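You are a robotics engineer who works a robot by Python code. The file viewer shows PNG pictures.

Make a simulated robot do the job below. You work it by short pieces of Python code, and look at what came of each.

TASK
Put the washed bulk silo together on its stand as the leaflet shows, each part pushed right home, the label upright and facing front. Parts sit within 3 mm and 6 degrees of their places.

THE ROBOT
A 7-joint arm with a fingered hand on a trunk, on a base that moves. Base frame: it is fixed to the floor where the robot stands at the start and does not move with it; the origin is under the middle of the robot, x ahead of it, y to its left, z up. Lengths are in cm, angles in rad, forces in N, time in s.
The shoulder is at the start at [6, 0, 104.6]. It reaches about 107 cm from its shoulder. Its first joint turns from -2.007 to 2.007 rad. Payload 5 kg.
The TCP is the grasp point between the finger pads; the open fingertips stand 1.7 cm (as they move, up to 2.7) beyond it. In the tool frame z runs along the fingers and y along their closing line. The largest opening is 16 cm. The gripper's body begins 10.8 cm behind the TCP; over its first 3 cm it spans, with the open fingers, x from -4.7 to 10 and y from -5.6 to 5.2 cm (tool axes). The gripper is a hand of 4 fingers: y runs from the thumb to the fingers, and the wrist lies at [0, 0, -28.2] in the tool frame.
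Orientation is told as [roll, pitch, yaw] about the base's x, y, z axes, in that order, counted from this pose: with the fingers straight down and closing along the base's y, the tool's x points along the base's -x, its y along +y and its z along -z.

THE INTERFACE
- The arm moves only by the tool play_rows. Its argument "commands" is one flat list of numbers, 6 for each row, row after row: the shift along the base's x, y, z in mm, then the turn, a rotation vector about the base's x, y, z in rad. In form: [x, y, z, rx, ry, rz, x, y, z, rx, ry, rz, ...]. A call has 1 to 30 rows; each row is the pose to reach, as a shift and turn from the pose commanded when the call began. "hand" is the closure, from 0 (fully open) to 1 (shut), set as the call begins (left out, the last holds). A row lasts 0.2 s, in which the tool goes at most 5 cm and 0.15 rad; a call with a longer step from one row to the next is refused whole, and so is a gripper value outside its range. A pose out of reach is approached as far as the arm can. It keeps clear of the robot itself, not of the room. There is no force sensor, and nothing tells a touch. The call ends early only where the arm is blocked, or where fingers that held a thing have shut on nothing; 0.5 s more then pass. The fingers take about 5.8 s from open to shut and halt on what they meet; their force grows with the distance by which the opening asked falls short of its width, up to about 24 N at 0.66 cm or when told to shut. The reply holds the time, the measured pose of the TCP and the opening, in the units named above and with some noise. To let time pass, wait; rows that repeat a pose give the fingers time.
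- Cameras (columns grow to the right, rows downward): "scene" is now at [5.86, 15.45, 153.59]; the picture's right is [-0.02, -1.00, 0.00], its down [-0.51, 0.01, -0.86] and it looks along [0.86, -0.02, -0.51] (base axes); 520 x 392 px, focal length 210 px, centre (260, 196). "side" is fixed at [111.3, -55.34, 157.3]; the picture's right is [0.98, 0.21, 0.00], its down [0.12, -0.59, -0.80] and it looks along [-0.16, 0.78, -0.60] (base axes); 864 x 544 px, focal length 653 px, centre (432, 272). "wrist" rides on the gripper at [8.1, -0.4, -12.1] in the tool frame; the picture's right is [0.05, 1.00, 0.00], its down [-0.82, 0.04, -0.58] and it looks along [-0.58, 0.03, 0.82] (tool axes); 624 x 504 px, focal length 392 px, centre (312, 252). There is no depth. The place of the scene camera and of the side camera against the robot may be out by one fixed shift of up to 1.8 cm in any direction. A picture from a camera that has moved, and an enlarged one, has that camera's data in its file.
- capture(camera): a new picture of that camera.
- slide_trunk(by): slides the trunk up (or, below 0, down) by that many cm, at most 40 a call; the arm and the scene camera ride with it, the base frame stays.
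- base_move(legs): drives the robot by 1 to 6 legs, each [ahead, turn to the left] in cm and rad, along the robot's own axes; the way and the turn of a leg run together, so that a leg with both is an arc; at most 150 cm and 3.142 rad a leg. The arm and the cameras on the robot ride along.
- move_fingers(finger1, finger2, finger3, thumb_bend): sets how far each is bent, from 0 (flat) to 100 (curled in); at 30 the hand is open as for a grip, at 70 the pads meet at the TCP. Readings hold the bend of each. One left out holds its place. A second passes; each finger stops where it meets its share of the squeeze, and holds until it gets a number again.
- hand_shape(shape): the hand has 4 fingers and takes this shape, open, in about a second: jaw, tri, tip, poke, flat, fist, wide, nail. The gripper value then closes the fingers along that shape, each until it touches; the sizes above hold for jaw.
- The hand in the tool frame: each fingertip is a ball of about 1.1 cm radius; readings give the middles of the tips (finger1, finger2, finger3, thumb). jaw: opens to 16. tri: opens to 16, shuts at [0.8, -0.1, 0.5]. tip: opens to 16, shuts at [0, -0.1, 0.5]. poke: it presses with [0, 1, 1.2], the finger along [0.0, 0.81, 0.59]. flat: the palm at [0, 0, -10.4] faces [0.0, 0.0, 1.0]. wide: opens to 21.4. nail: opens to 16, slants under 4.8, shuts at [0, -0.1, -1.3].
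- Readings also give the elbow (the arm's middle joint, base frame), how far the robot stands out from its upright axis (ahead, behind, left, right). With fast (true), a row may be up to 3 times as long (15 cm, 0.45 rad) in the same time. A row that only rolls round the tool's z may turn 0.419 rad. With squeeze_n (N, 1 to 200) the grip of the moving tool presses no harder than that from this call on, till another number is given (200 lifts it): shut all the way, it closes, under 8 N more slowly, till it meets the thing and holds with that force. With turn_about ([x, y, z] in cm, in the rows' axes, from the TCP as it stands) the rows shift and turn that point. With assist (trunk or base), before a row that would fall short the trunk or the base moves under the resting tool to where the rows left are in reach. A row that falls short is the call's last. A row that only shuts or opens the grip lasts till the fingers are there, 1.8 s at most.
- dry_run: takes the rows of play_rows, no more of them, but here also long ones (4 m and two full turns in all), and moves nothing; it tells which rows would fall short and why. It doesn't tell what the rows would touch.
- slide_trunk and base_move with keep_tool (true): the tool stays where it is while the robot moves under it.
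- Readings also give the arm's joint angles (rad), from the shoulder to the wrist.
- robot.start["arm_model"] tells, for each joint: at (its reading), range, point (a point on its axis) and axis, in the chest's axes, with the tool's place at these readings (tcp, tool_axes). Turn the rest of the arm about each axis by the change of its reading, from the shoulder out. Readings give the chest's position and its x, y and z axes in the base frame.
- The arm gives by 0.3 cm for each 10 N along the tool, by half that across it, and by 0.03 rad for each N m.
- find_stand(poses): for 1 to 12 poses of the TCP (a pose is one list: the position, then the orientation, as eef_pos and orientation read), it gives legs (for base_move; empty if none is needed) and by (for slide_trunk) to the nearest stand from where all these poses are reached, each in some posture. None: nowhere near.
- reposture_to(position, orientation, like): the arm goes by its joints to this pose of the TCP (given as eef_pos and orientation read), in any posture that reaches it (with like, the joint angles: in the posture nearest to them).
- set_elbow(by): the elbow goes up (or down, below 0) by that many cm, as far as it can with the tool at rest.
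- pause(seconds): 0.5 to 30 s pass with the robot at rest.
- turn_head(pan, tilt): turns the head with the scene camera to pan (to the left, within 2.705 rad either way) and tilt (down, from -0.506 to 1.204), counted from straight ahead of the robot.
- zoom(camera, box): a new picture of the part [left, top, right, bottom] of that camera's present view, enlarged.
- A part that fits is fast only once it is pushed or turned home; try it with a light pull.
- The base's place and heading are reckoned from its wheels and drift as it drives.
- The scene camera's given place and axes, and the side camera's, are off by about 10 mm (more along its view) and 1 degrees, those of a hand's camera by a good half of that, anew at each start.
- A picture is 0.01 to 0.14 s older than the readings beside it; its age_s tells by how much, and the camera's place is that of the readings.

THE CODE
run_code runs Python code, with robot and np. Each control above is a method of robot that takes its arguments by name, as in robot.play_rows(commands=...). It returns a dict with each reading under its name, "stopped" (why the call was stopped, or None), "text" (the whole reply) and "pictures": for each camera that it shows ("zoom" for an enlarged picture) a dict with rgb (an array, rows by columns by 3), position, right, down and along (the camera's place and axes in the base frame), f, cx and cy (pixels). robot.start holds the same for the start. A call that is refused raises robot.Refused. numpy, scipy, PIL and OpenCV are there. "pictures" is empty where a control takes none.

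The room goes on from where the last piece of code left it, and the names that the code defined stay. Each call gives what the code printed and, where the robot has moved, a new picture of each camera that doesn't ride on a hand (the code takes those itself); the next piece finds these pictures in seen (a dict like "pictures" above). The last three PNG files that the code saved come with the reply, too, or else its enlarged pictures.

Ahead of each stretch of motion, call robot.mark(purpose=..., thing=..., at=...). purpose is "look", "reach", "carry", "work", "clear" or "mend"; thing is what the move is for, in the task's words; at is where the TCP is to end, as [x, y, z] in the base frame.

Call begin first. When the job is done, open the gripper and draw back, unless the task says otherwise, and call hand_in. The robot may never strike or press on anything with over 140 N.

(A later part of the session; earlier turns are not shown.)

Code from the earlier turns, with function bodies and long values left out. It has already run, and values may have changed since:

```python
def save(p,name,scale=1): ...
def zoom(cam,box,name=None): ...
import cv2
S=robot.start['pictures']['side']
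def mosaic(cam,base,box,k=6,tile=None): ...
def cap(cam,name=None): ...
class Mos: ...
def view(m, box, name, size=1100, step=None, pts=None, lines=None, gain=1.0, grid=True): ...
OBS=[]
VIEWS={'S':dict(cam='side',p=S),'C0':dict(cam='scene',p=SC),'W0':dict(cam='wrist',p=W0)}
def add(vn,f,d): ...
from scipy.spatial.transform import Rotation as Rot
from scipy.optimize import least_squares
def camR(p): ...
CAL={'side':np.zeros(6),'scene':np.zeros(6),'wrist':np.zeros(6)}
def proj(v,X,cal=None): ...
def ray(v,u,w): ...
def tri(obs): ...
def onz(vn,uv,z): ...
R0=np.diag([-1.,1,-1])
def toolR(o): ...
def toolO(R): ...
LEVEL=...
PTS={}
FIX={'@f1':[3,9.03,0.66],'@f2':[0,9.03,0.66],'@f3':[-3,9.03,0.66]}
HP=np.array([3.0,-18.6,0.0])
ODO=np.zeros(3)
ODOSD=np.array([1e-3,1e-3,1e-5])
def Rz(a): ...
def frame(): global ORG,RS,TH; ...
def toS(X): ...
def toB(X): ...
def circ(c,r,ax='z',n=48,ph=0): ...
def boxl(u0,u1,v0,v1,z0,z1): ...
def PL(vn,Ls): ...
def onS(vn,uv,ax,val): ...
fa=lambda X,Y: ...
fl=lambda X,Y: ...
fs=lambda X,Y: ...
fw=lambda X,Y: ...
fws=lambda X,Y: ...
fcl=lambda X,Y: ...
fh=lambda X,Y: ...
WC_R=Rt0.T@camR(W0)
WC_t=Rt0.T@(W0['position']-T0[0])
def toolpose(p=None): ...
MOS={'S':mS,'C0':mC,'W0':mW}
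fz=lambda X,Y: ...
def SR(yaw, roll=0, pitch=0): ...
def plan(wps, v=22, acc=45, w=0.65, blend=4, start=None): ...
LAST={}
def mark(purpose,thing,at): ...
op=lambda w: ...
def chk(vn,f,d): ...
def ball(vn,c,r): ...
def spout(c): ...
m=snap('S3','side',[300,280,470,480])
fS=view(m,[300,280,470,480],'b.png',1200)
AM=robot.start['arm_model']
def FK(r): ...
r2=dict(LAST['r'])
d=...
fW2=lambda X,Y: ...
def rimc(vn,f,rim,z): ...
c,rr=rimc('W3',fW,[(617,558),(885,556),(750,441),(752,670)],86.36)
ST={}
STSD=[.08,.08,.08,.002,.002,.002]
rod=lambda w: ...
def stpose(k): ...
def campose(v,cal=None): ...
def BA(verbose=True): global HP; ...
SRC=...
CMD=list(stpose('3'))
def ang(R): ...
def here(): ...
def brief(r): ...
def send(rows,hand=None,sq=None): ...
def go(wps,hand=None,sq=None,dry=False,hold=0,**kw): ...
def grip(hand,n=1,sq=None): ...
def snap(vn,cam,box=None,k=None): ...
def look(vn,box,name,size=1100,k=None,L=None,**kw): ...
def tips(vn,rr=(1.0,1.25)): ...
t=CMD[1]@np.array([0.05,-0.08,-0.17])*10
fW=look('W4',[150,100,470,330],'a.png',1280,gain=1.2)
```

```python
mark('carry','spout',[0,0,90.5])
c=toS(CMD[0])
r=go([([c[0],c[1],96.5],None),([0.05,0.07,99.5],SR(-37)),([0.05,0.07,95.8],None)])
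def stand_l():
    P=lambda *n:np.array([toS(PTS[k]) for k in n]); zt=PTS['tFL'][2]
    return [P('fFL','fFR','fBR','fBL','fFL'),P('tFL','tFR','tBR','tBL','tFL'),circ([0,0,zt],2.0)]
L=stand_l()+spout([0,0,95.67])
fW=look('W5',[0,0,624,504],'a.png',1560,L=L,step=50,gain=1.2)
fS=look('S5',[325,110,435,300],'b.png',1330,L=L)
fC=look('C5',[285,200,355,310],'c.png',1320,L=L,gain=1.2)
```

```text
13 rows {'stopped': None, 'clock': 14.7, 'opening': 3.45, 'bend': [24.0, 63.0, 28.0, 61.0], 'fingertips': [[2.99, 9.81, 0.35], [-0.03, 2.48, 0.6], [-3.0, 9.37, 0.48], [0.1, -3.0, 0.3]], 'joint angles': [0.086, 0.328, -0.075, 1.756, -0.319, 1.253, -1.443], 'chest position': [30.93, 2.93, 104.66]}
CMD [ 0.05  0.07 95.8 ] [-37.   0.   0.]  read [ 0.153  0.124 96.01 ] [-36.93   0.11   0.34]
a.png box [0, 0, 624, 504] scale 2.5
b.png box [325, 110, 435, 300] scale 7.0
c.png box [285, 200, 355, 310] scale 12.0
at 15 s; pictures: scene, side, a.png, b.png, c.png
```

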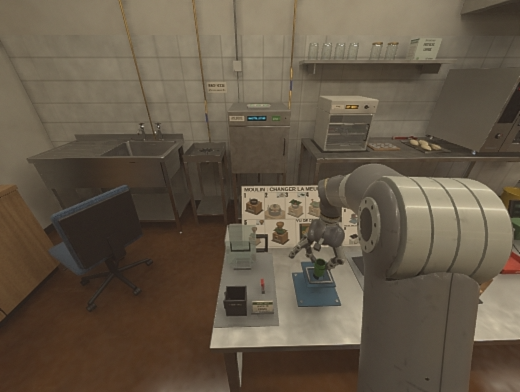

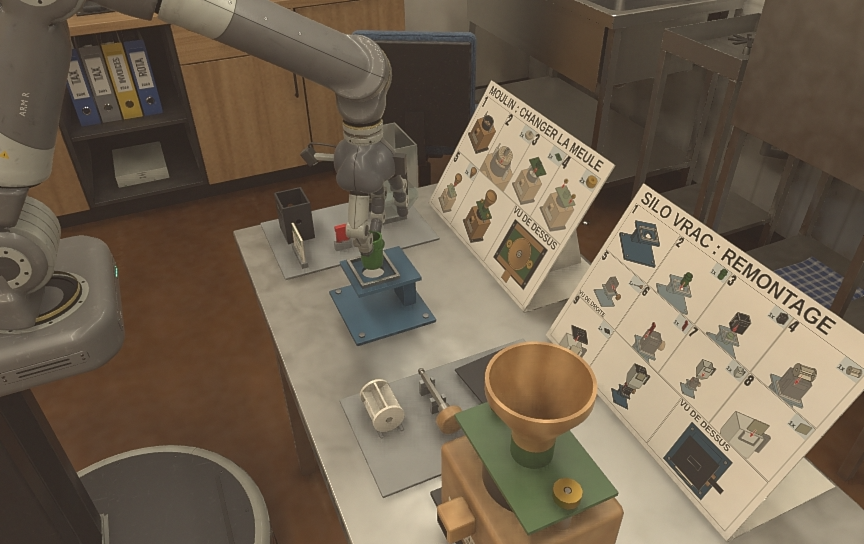

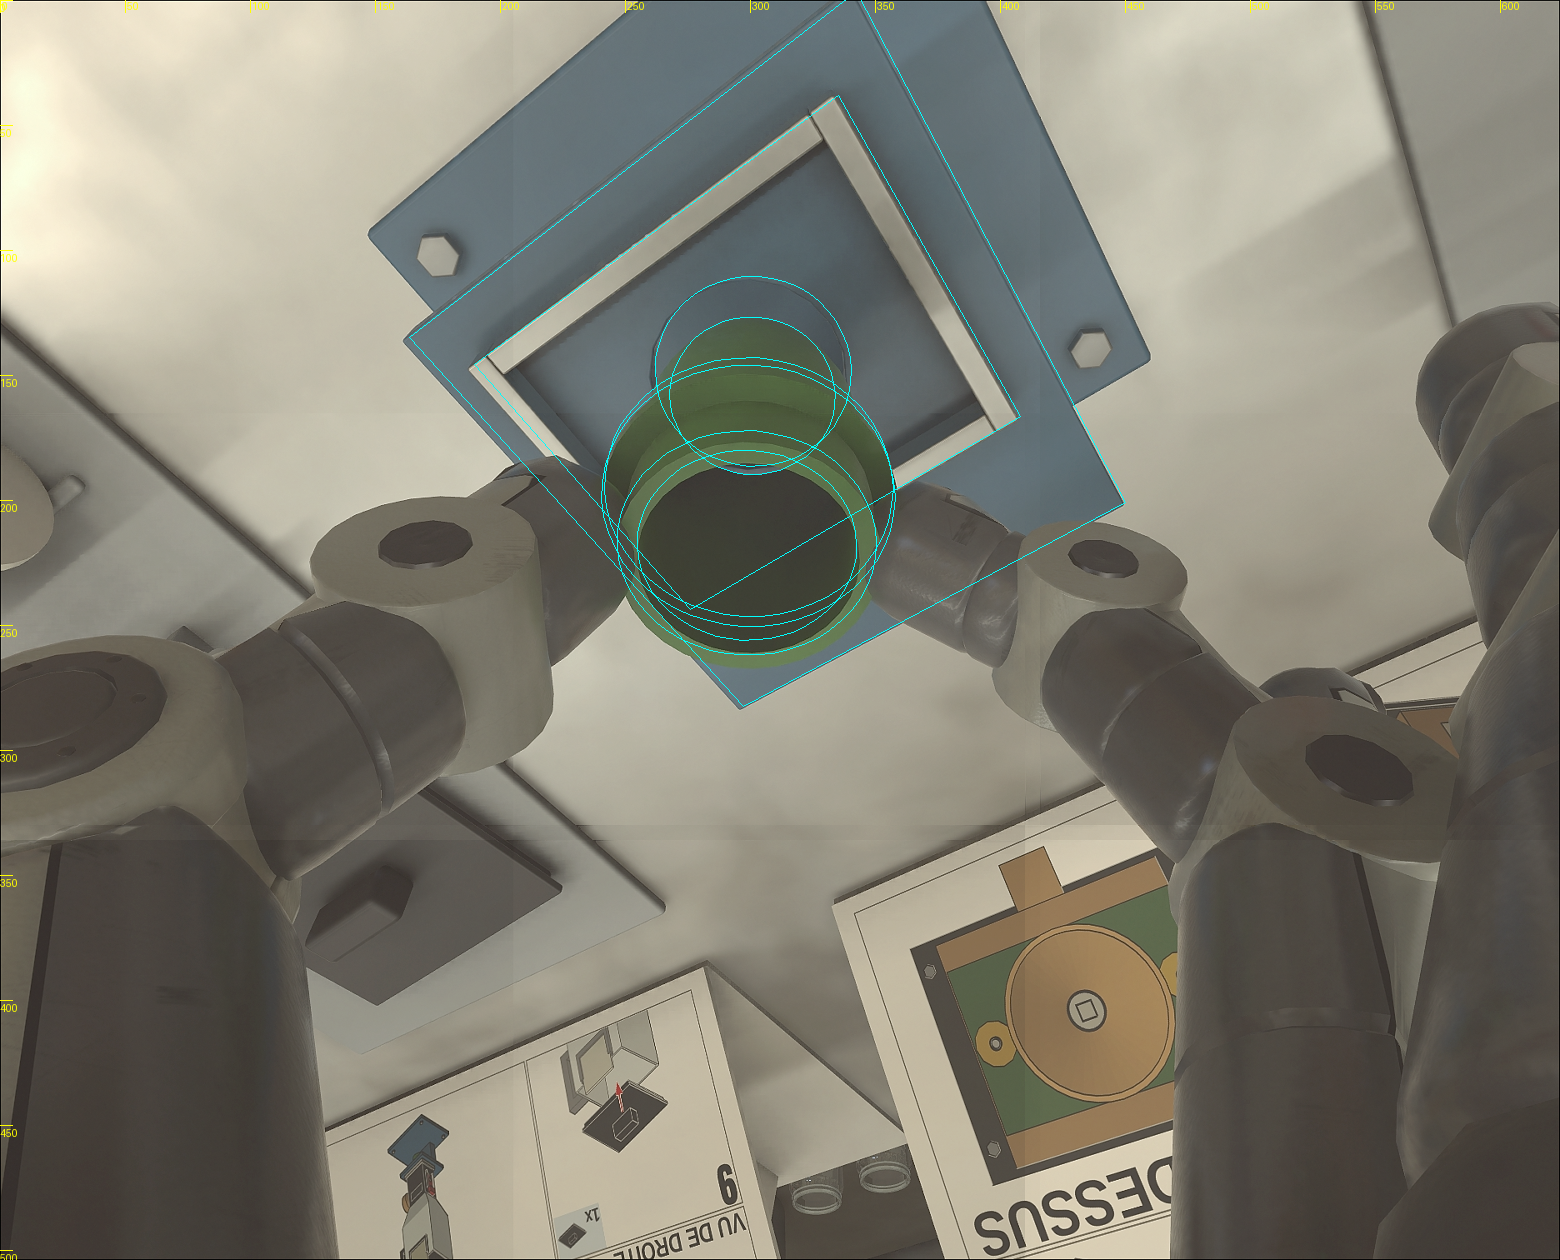

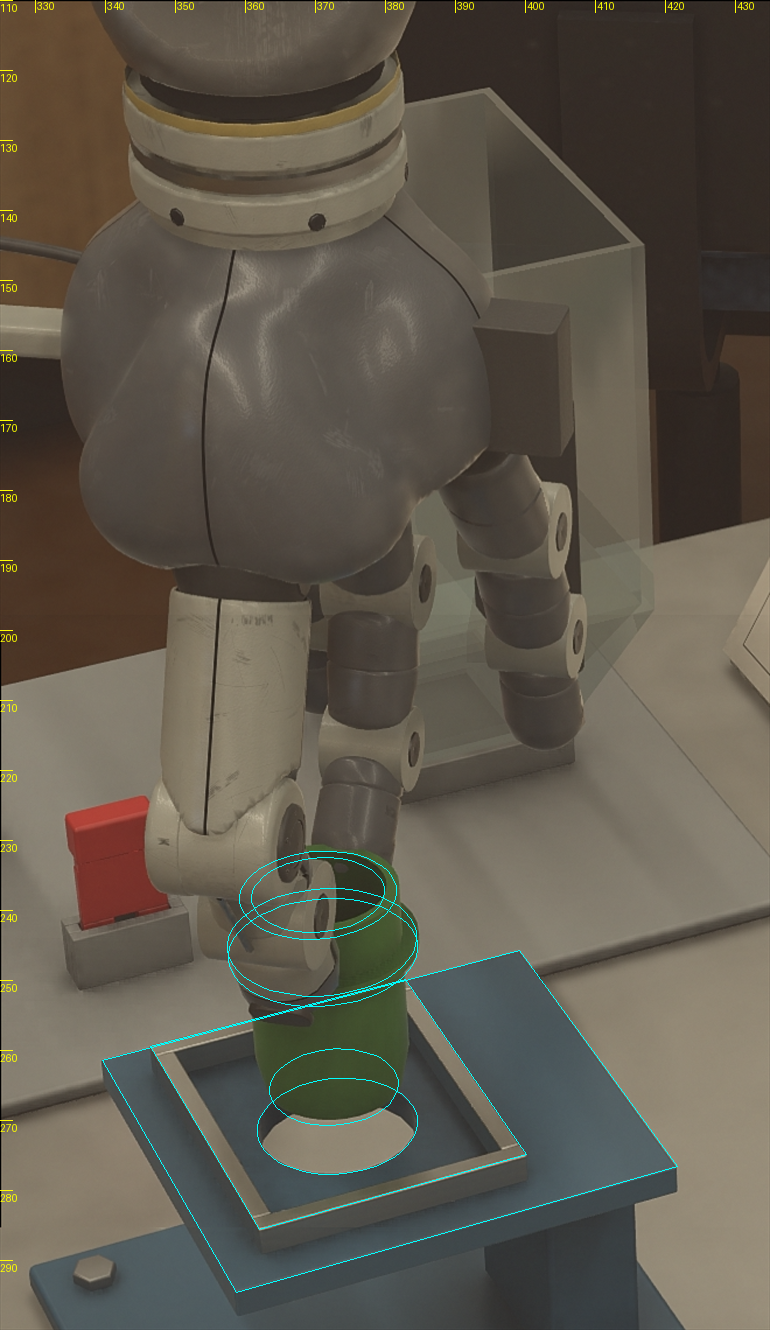

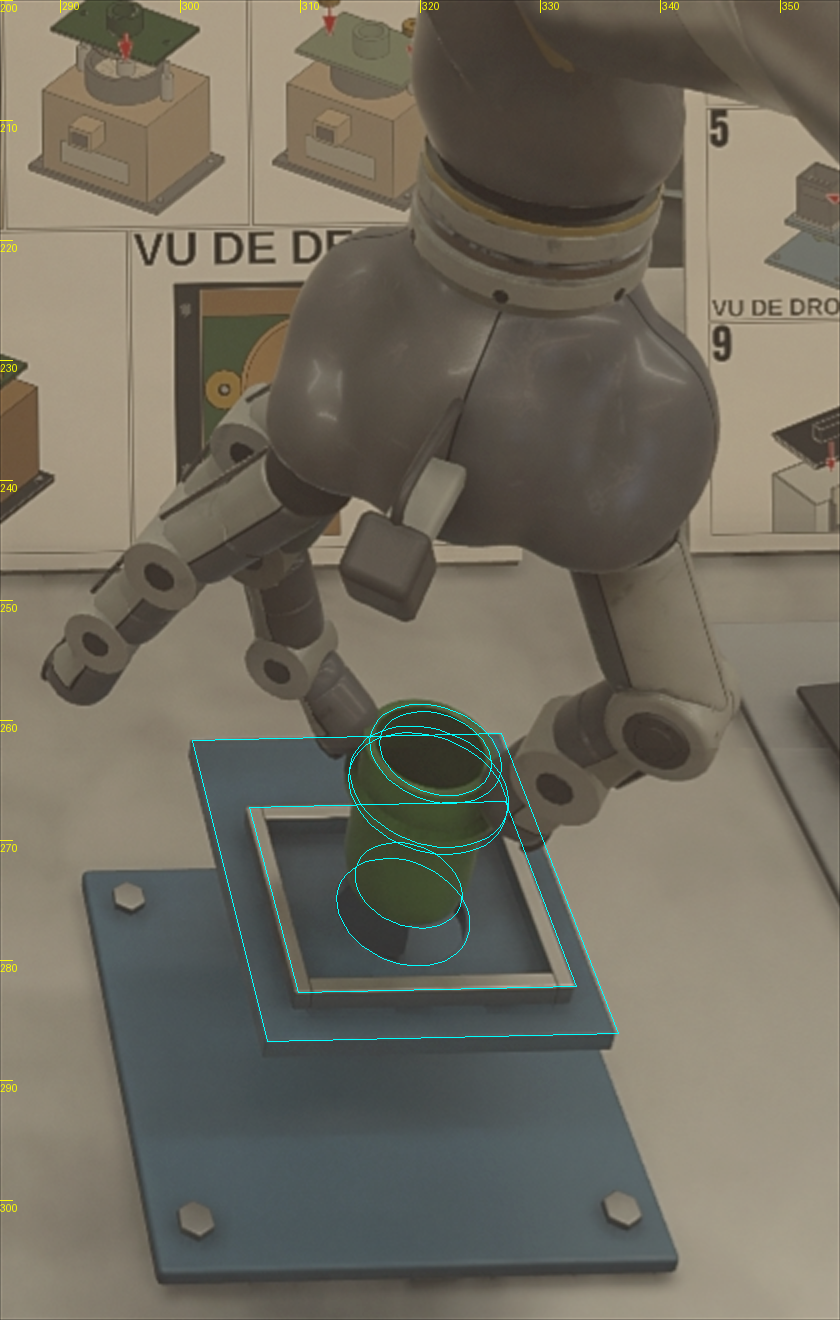

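```python
add('W5',fW,dict(fFL=(835,97),fFR=(469,368),fBL=(1019,419),tFR=(403,341),tBR=(740,710),tBL=(1123,506),bFR=(437,256),bBL=(1091,349),lidBL=(562,890),lidBR=(377,1006),rtBL=(666,912),rtBR=(362,1055)))
add('S5',fS,{'@s-60':(177,217),'@s-120':(317,222)})
add('C5',fC,{'@s0':(501,296),'@s-60':(619,294),'bFL':(195,1217),'bFR':(622,1207),'bBL':(129,894),'tFL':(265,1041),'tFR':(616,1033),'tBL':(189,741),'fFL':(295,992),'fFR':(574,986),'fBL':(246,808)})
STSD=[.1,.1,.1,.002,.002,.002]
for k in('5',): ST[k]['Pr']=(ST[k]['Pr']+ST[k]['cmd'][0])/2
BA()
def sync(k,apply=True):
    P,R=stpose(k); c=ST[k]['cmd']; print('true',toS(P).round(3),ang(R).round(2),'cmd then',toS(c[0]).round(3),ang(c[1]).round(2))
    if apply: CMD[0]=P.copy(); CMD[1]=R.copy()
sync('5')
def fitcirc(obs,r,x0,ax='z'):
    def res(c):
        o=[]
        for vn,f,pp in obs:
            q=proj(VIEWS[vn],toB(circ(c,r,ax,720)))
            for x in pp: o.append(np.linalg.norm(q-f(*x),axis=1).min()*np.sign(np.linalg.norm(f(*x)-q.mean(0))-np.linalg.norm(q[np.linalg.norm(q-f(*x),axis=1).argmin()]-q.mean(0)))/{'W':.5,'S':.2,'C':.12}[vn[0]])
        return o
    s=least_squares(res,x0,diff_step=None,x_scale=0.1,jac='3-point'); return s.x.round(3),np.round(s.fun,1)
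print(fitcirc([('W5',fW,[(748,442),(750,668),(660,476),(840,478)]),('S5',fS,[(320,846),(397,880)]),('C5',fC,[(420,698),(440,798),(369,735),(501,765)])],1.9,[0,0,95.8]))
print(fitcirc([('S5',fS,[(332,1119),(290,1110)]),('C5',fC,[(420,924),(370,900)]),('W5',fW,[(752,318)])],1.62,[0,0,90]))
print(PTS['tFL'][2])
```

```text
S rms 0.18 [] | C0 rms 0.07 [] | W0 rms 0.19 [] | W1 rms 0.20 [] | S1 rms 0.05 [] | C1 rms 0.06 [] | W2 rms 0.21 [] | S2 rms 0.06 [] | W3 rms 0.27 [('lidFL', [0.7, 0.2])] | S3 rms 0.04 [] | W5 rms 0.14 [] | S5 rms 0.02 [] | C5 rms 0.05 [] | 
cost 66.81654191025896
side [-0.3547  1.1287 -1.2984 -0.0008 -0.002   0.0144] sd [0.1749 0.1372 0.2219 0.0011 0.0017 0.0016]
scene [ 0.29   -0.0334 -0.3635  0.0107  0.0033  0.0033] sd [0.2418 0.1647 0.2282 0.0057 0.0059 0.0056]
wrist [ 0.0199  0.4509  0.3751 -0.0061  0.0092  0.0056] sd [0.0444 0.0512 0.0532 0.0016 0.0019 0.0018]
state 0 -read [-0.04 -0.02  0.01] -cam [-0.03 -0.02 -0.  ] [-0.0005  0.0001  0.0002]
state 1 -read [-0.01  0.01 -0.22] -cam [ 0.05  0.15 -0.2 ] [-0.0014  0.0004 -0.0007]
state 2 -read [-0.04 -0.02  0.13] -cam [ 0.19  0.12 -0.15] [-0.0005 -0.0001 -0.0012]
state 3 -read [ 0.05 -0.04  0.06] -cam [ 0.05  0.03 -0.25] [ 0.0007 -0.001   0.0022]
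state 5 -read [ 0.02  0.1  -0.03] -cam [ 0.09 -0.06 -0.15] [ 0.0008 -0.     -0.0004]
HP [  3.00613297 -18.60573521  -0.12473967] ODO [-0.6350968   0.24513378 -0.01051576] ORG [82.202 30.186  0.   ] 35.8 fFL [76.99 31.53 89.52] sd [0.067 0.075 0.08 ]
true [ 0.208  0.18  95.879] [-36.91   0.12   0.28] cmd then [ 0.083  0.087 95.8  ] [-36.96   0.     0.  ]
(array([ 0.104,  0.001, 95.776]), array([ 1.5, -1.3, -3.5,  0.2,  0.5, -2.2,  0.5,  0.2, -2.4,  2.4]))
(array([-0.17 , -0.052, 90.28 ]), array([ 1.6, -1.4, -0.6, -1.3,  1.2]))
88.72475755599704
at 15 s; pictures: none, as the robot has not moved
```

```python
r=go([([0.18,0.19,90.25],None)],v=6)
L=stand_l()+spout([0,0,90.39])
fW=look('W6',[120,60,500,360],'a.png',1330,L=L,gain=1.2)
fS=look('S6',[335,235,425,325],'b.png',900,L=L)
fC=look('C6',[295,250,345,300],'c.png',900,L=L,gain=1.2)
```

```text
6 rows {'stopped': None, 'clock': 16.4, 'opening': 3.49, 'bend': [24.0, 63.0, 28.0, 61.0], 'fingertips': [[2.99, 9.81, 0.35], [0.09, 2.5, 0.51], [-3.0, 9.37, 0.48], [0.1, -3.0, 0.3]], 'joint angles': [0.089, 0.389, -0.07, 1.819, -0.267, 1.1, -1.393], 'chest position': [30.86, 2.88, 104.68]}
CMD [ 0.18  0.19 90.25] [-36.91   0.12   0.28]  read [ 0.235  0.279 90.46 ] [-37.06  -0.15   0.18]
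a.png box [120, 60, 500, 360] scale 3.5
b.png box [335, 235, 425, 325] scale 10.0
c.png box [295, 250, 345, 300] scale 18.0
at 16 s; pictures: scene, side, a.png, b.png, c.png
```

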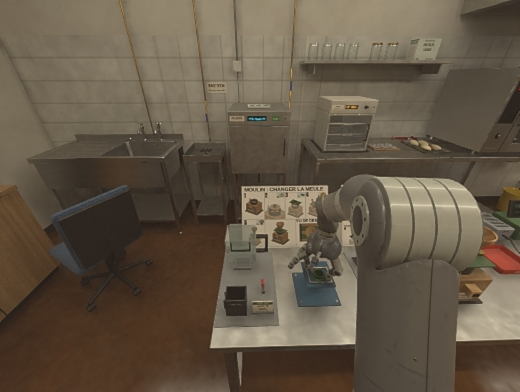

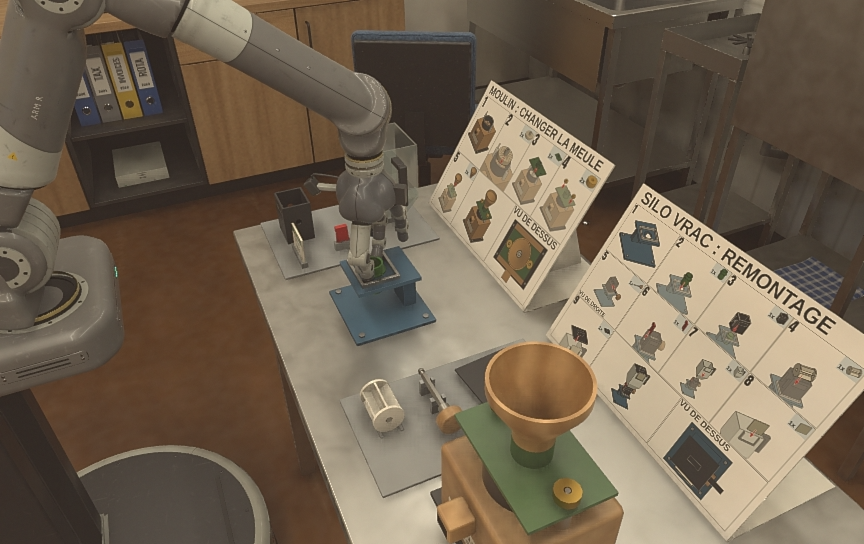

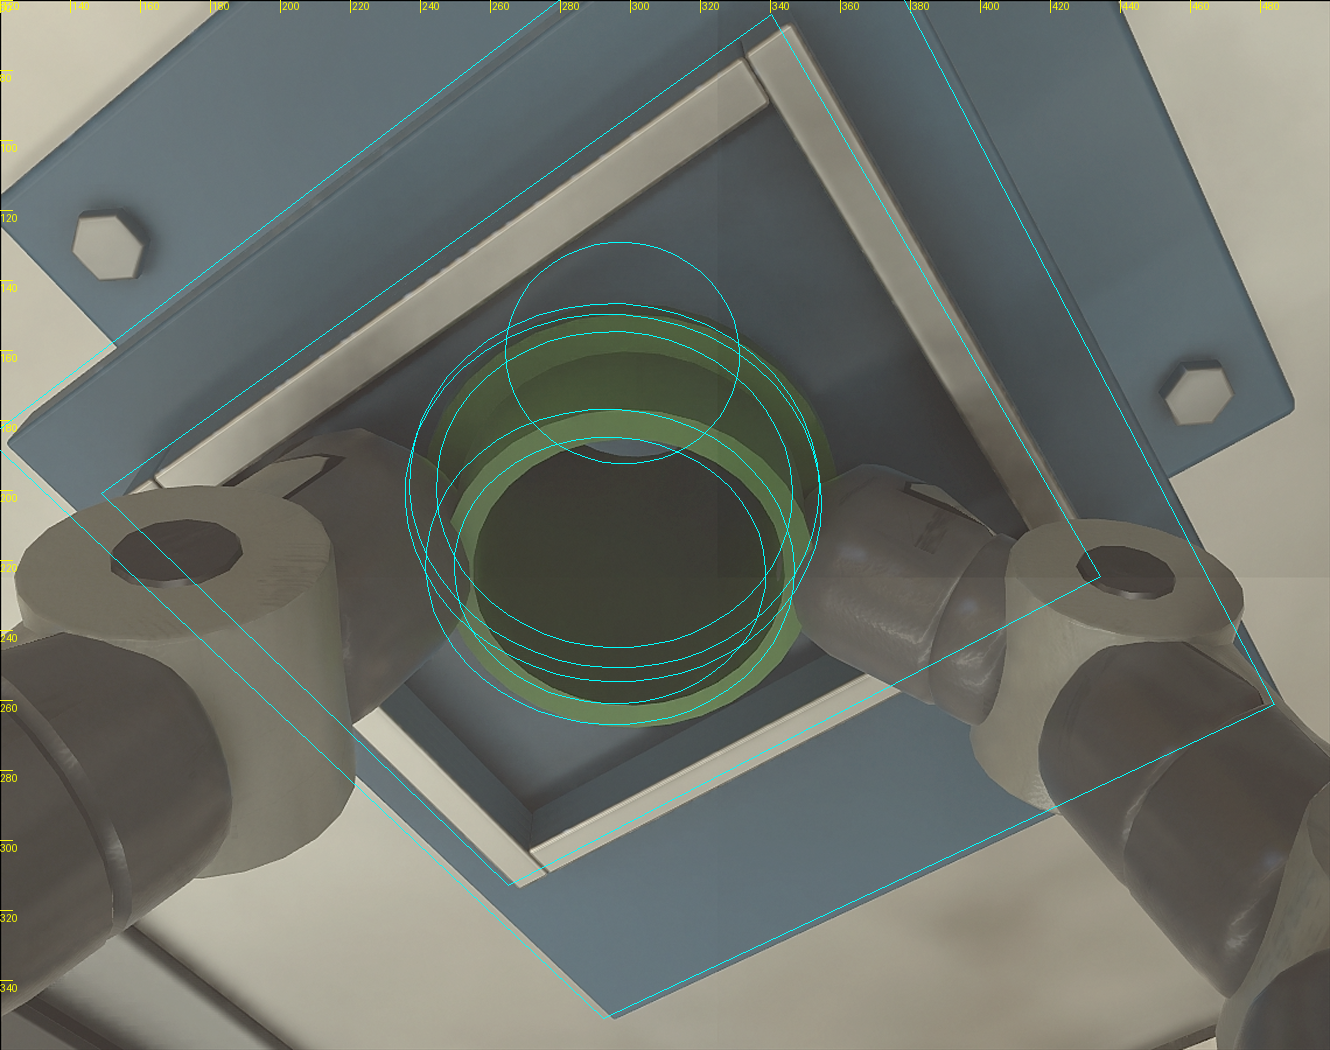

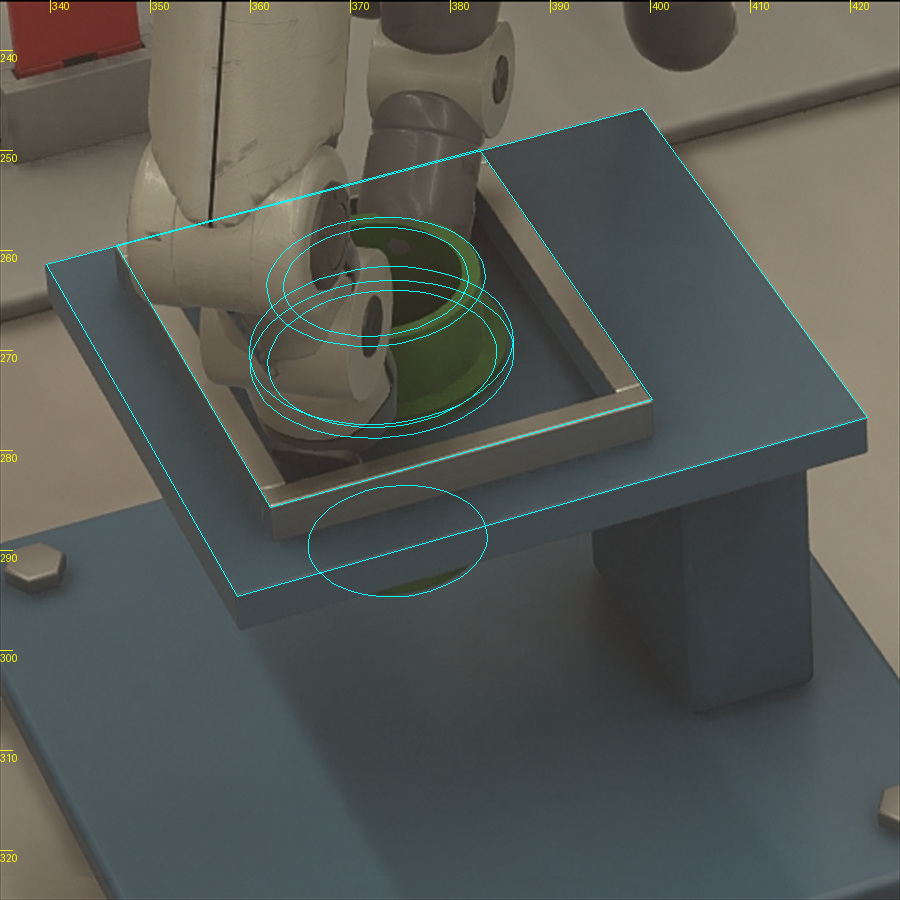

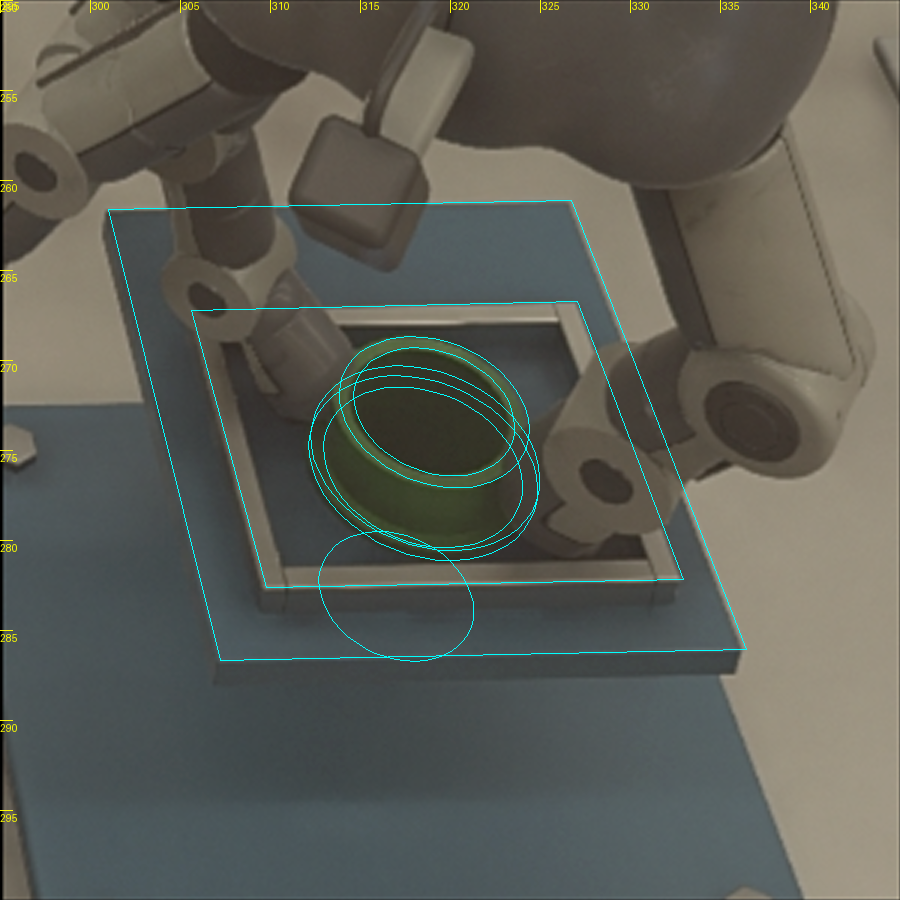

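```python
def pnp(vn,f,d,extra=None,rsd=.002):
    k=vn[1:]; s=ST[k]
    X=np.array([PTS[n] if isinstance(n,str) else toB(n) for n in d]); uv=np.array([f(*x) for x in d.values()])
    def res(x):
        s['d']=x.copy(); return np.r_[((proj(VIEWS[vn],X)-uv)/.3).ravel(),x/[.2,.2,.2,rsd,rsd,rsd]]
    o=least_squares(res,np.zeros(6),x_scale=[.1]*3+[.002]*3); r=res(o.x); print('pnp res',(r[:-6]*.3).round(1)); sync(k,False)
pnp('W6',fW,dict(fFL=(791,25),fBR=(519,888),tBR=(614,1020),tBL=(1276,705),tFR=(6,444),bFR=(107,247),bBL=(1199,397)))
print(fitcirc([('W6',fW,[(628,409),(632,727),(500,462),(765,467)]),('S6',fS,[(390,216),(482,272)])],1.9,[0,0,90.4]))
mark('work','spout',[0.18,0.19,89.9])
r=send([[0,0,-2,0,0,0],[0,0,-3.5,0,0,0],[0,0,-3.5,0,0,0]])
fW=look('W7',[120,60,500,360],'a.png',1330,gain=1.2)
r=send([[0,0,3,0,0,0],[0,0,6,0,0,0],[0,0,7.5,0,0,0]])
fW=look('W8',[120,60,500,360],'b.png',1330,gain=1.2)
fS=look('S8',[335,235,425,325],'c.png',900,L=L)
```

```text
pnp res [-0.5  0.3  0.4 -0.4 -0.4 -0.4  1.3  0.7  0.1 -0.3 -0.2  0.1 -0.7 -0.2]
true [ 0.06   0.211 90.554] [-36.93  -0.04   0.28] cmd then [ 0.18  0.19 90.25] [-36.91   0.12   0.28]
(array([ 0.009,  0.058, 90.403]), array([ 2. ,  0.1, -2. , -1.2, -0.6, -1.4]))
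3 rows {'stopped': None, 'clock': 17.1, 'opening': 3.53, 'bend': [24.0, 63.0, 28.0, 60.0], 'fingertips': [[2.99, 9.81, 0.35], [-0.06, 2.42, 0.48], [-3.0, 9.37, 0.48], [0.1, -3.0, 0.3]], 'joint angles': [0.086, 0.389, -0.07, 1.819, -0.271, 1.098, -1.389], 'chest position': [30.84, 2.91, 104.52]}
CMD [ 0.18  0.19 89.9 ] [-36.91   0.12   0.28]  read [ 0.253  0.303 90.44 ] [-37.06  -0.31   0.16]
a.png box [120, 60, 500, 360] scale 3.5
3 rows {'stopped': None, 'clock': 17.8, 'opening': 3.55, 'bend': [24.0, 63.0, 28.0, 60.0], 'fingertips': [[2.99, 9.81, 0.35], [-0.06, 2.42, 0.48], [-3.0, 9.37, 0.48], [0.1, -3.0, 0.3]], 'joint angles': [0.087, 0.387, -0.07, 1.817, -0.271, 1.103, -1.393], 'chest position': [31.01, 2.9, 104.47]}
CMD [ 0.18  0.19 90.65] [-36.91   0.12   0.28]  read [ 0.297  0.296 90.46 ] [-37.06  -0.21   0.3 ]
b.png box [120, 60, 500, 360] scale 3.5
c.png box [335, 235, 425, 325] scale 10.0
at 18 s; pictures: scene, side, a.png, b.png, c.png
```

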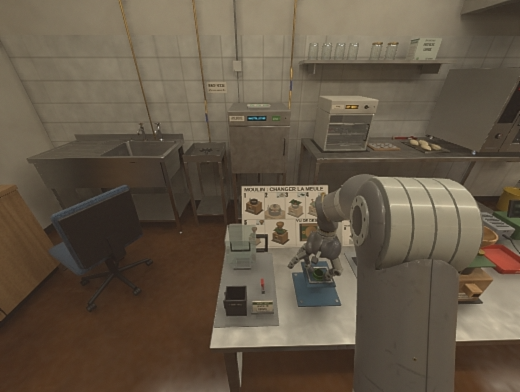

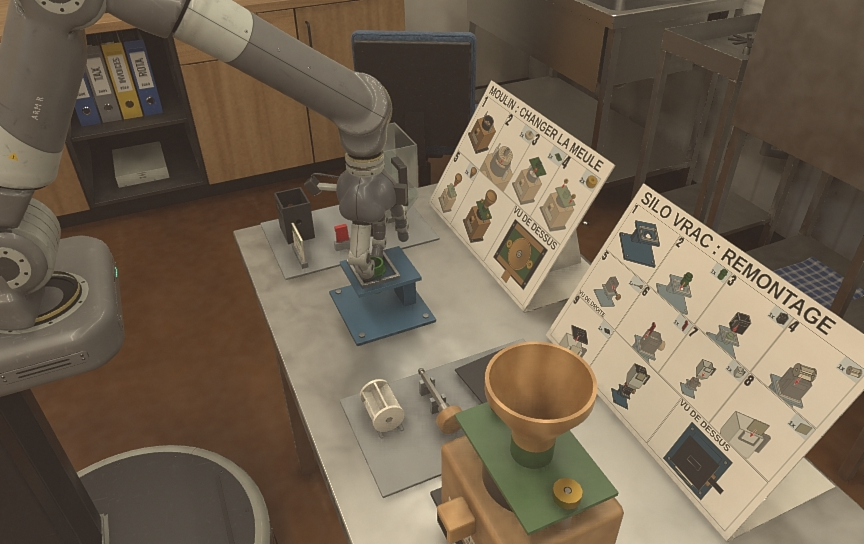

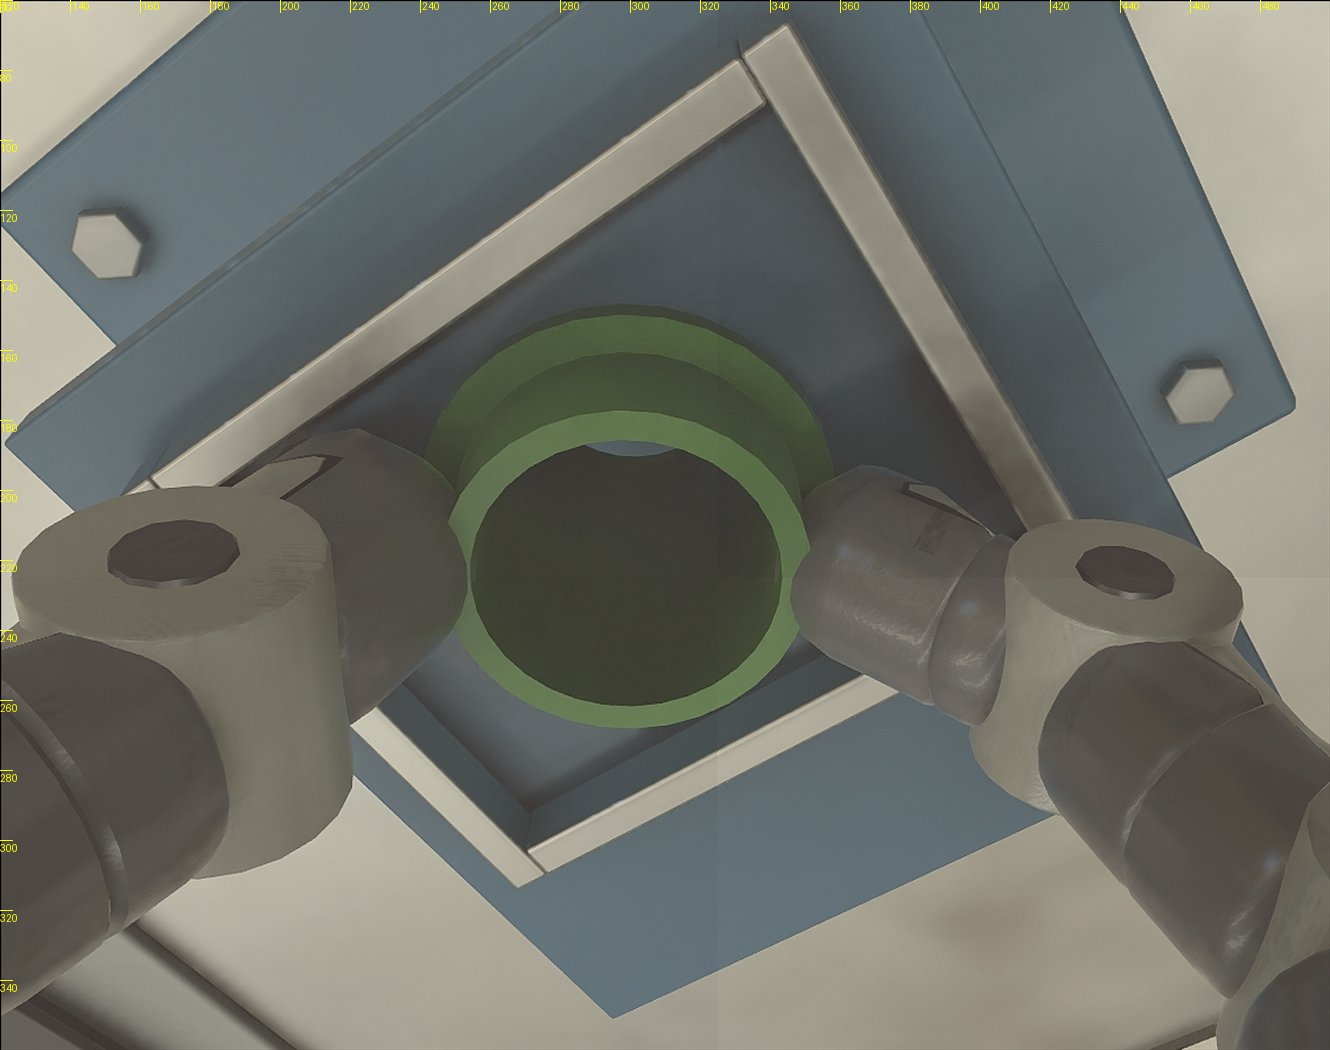

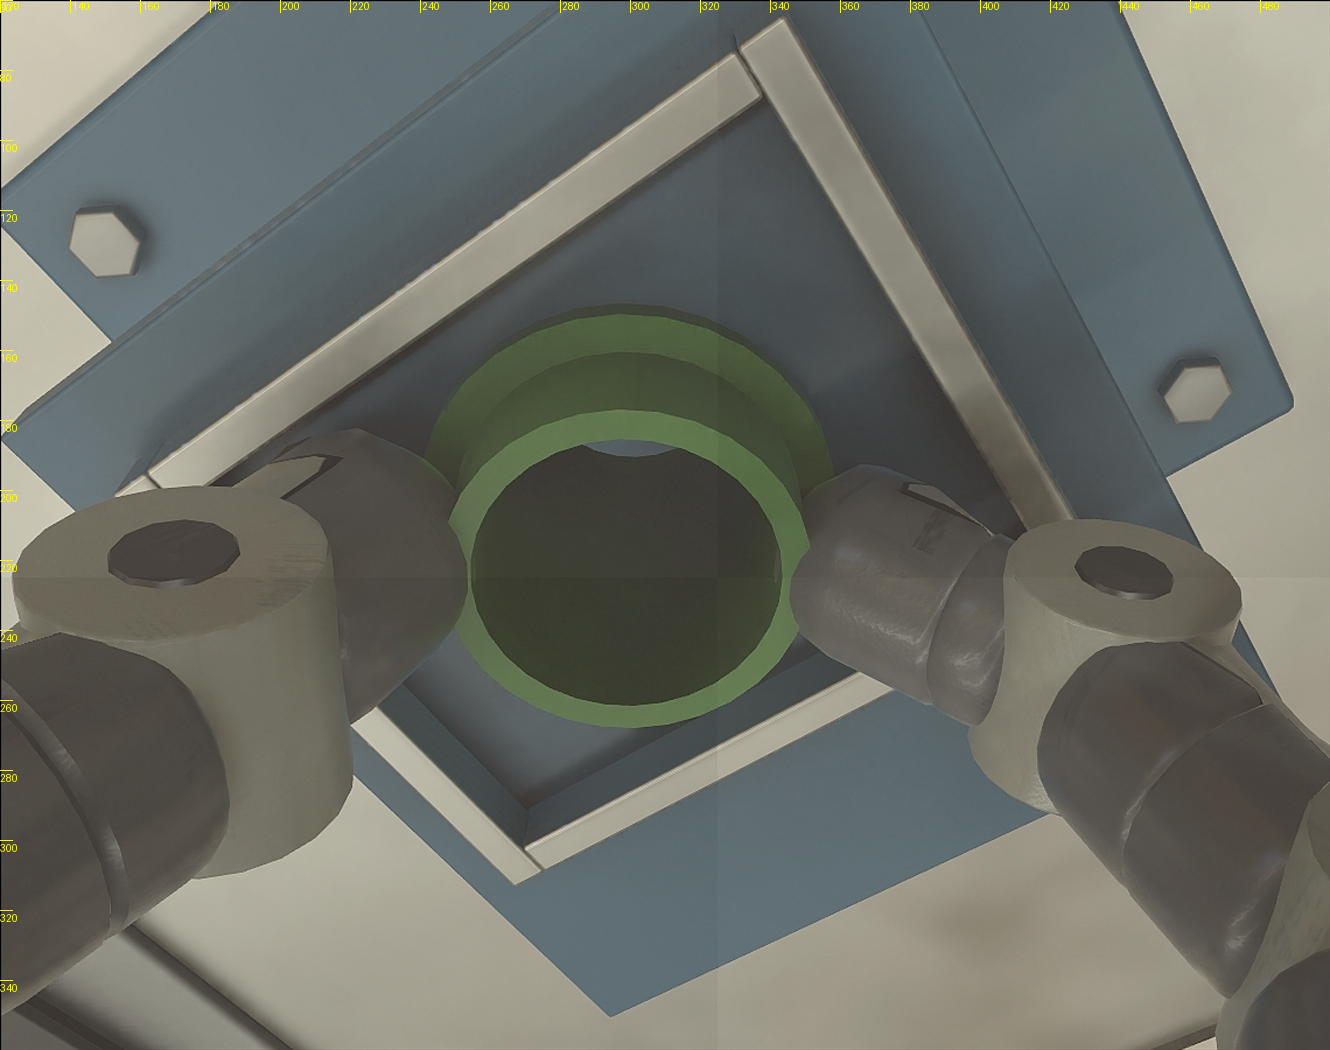

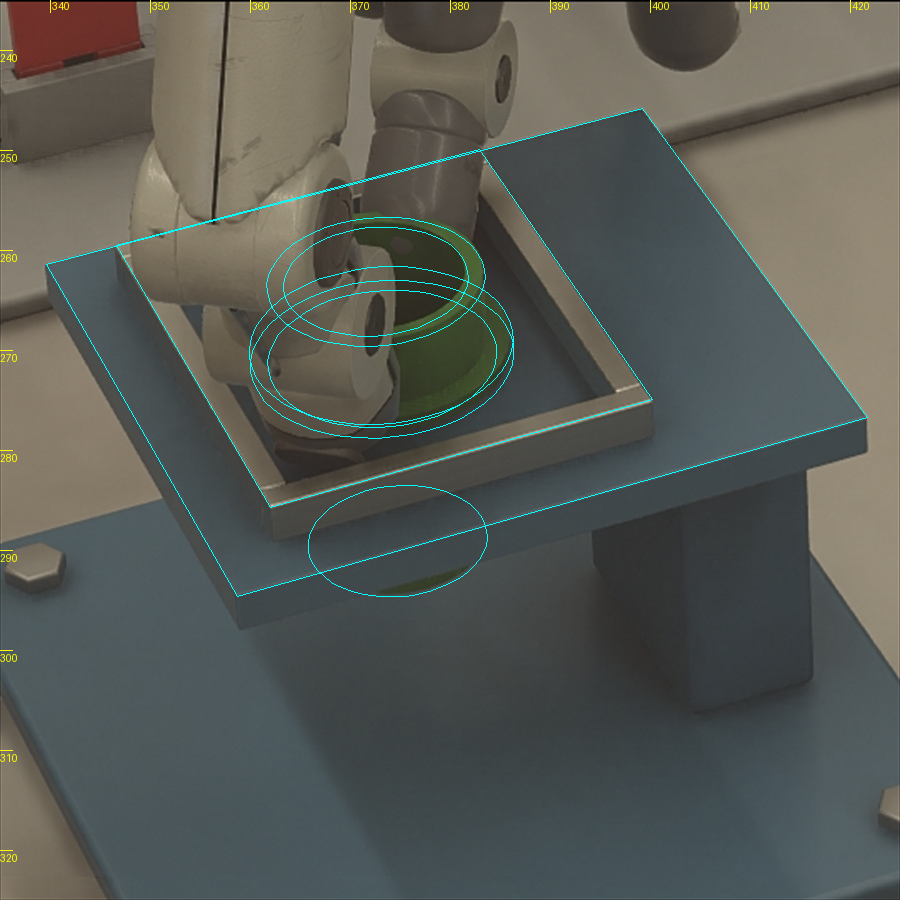

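```python
r=send([[0,0,2.5,0,0,0],[0,0,2.5,0,0,0]])
fS=look('S9',[335,235,425,325],'c.png',900,L=L)
fW=look('W9',[120,60,500,360],'b.png',1330,gain=1.2)
```

```text
2 rows {'stopped': None, 'clock': 18.3, 'opening': 3.54, 'bend': [24.0, 63.0, 28.0, 60.0], 'fingertips': [[2.99, 9.81, 0.35], [-0.06, 2.42, 0.48], [-3.0, 9.37, 0.48], [0.1, -3.0, 0.3]], 'joint angles': [0.089, 0.384, -0.068, 1.817, -0.271, 1.108, -1.396], 'chest position': [30.99, 2.89, 104.49]}
CMD [ 0.18  0.19 90.9 ] [-36.91   0.12   0.28]  read [ 0.114  0.366 90.82 ] [-37.06  -0.11   0.23]
c.png box [335, 235, 425, 325] scale 10.0
b.png box [120, 60, 500, 360] scale 3.5
at 18 s; pictures: scene, side, c.png, b.png
```

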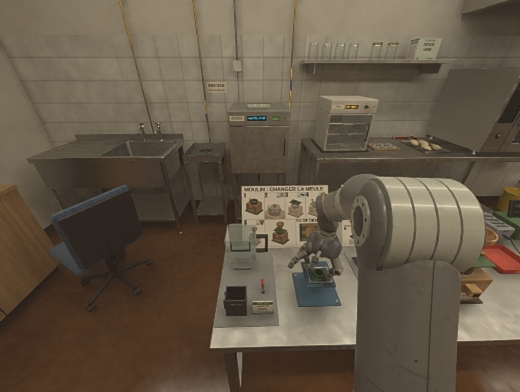

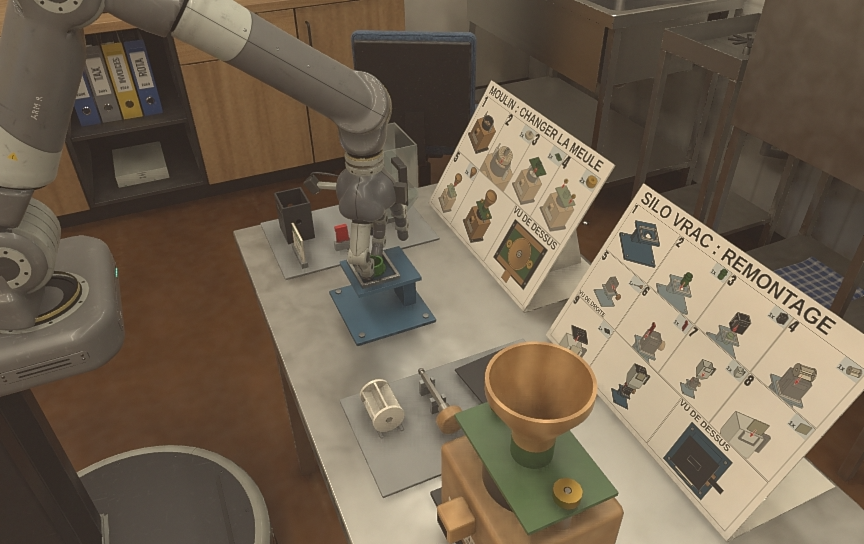

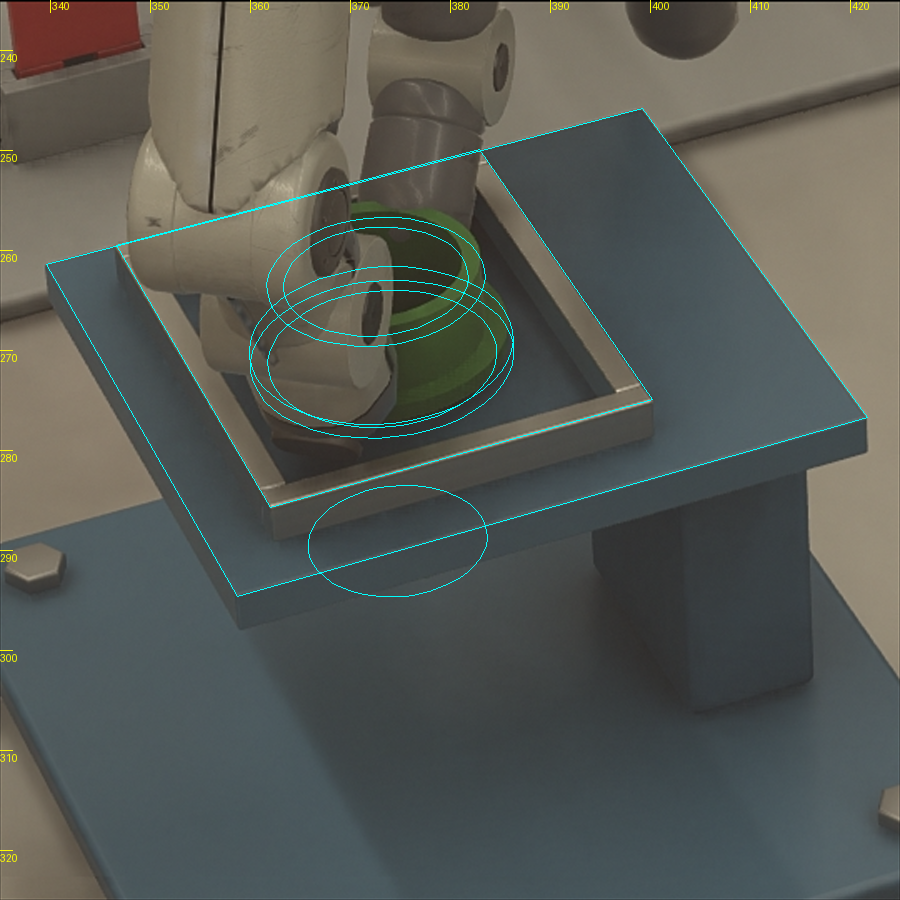

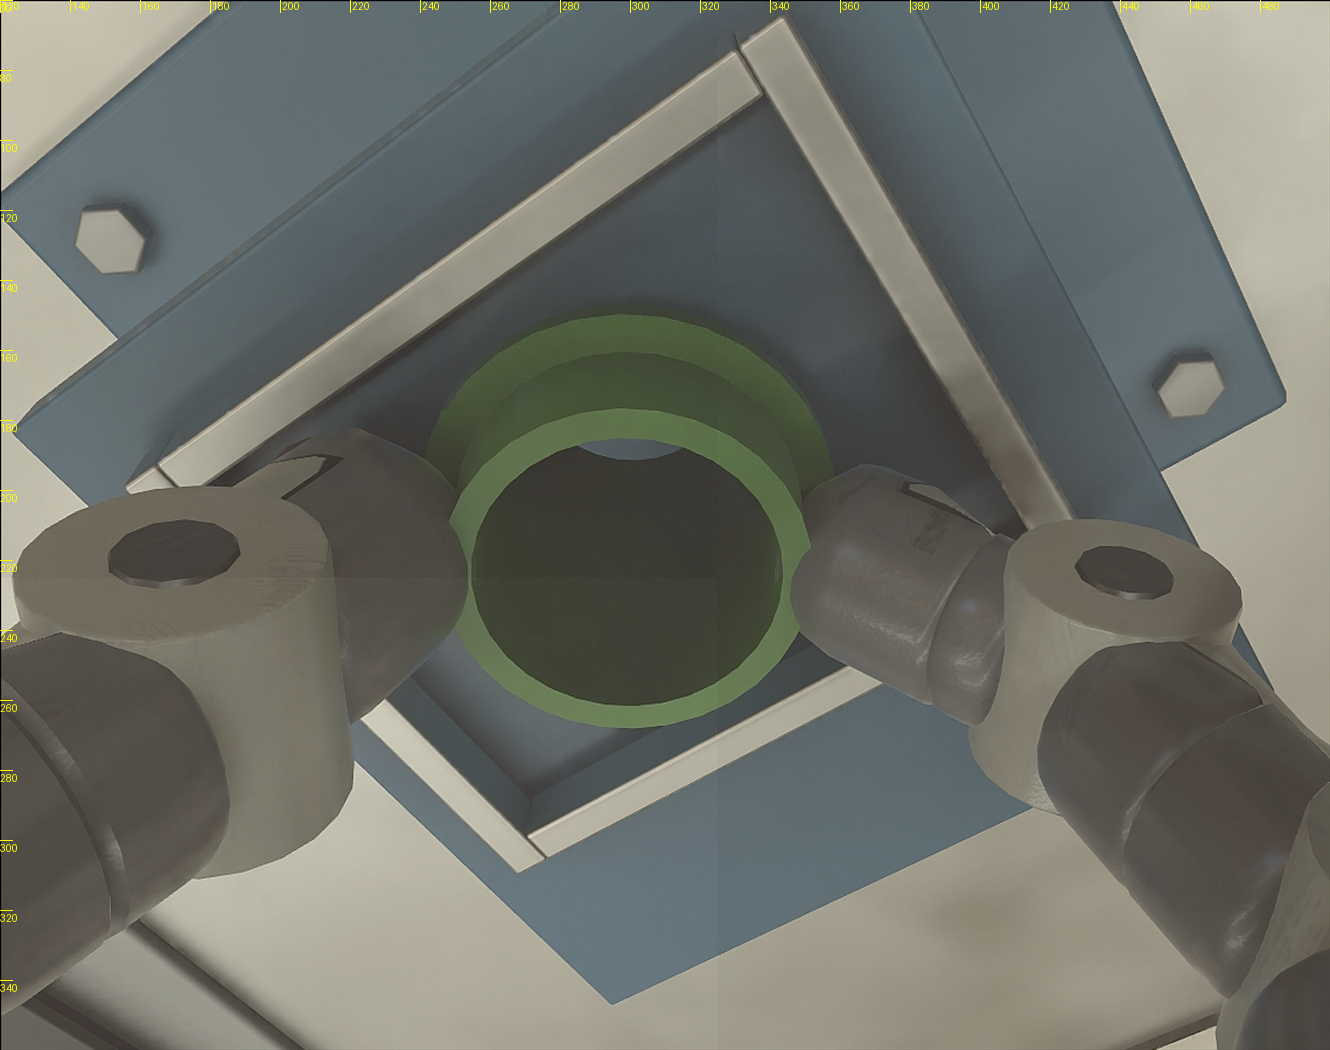

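```python
mark('clear','spout',[0.18,0.19,95])
r=send([[0,0,-2,0,0,0],[0,0,-2,0,0,0],[0,0,-2,0,0,0]],hand=op(4.3))
r=go([([0.18,0.19,95],None)],v=12)
fS=look('S10',[335,235,425,325],'c.png',900,L=L)
fW=look('W10',[120,20,500,320],'b.png',1330,gain=1.2)
```

```text
3 rows {'stopped': None, 'clock': 19.4, 'opening': 4.2, 'bend': [22.0, 60.0, 25.0, 59.0], 'fingertips': [[2.98, 10.02, 0.25], [0.0, 2.94, 0.64], [-2.96, 9.71, 0.25], [-0.03, -3.34, 0.33]], 'joint angles': [0.089, 0.386, -0.068, 1.817, -0.269, 1.105, -1.396], 'chest position': [31.0, 2.9, 104.5]}
CMD [ 0.18  0.19 90.7 ] [-36.91   0.12   0.28]  read [ 0.044  0.269 90.73 ] [-36.94  -0.15   0.18]
4 rows {'stopped': None, 'clock': 20.7, 'opening': 4.29, 'bend': [6.0, 59.0, 2.0, 59.0], 'fingertips': [[3.03, 11.91, -0.94], [0.04, 3.22, 0.67], [-2.99, 12.44, -1.37], [0.03, -3.44, 0.37]], 'joint angles': [0.089, 0.333, -0.07, 1.775, -0.311, 1.218, -1.428], 'chest position': [30.99, 2.89, 104.5]}
CMD [ 0.18  0.19 95.  ] [-36.91   0.12   0.28]  read [ 0.008  0.22  94.98 ] [-37.06  -0.06   0.11]
c.png box [335, 235, 425, 325] scale 10.0
b.png box [120, 20, 500, 320] scale 3.5
at 21 s; pictures: scene, side, c.png, b.png
```

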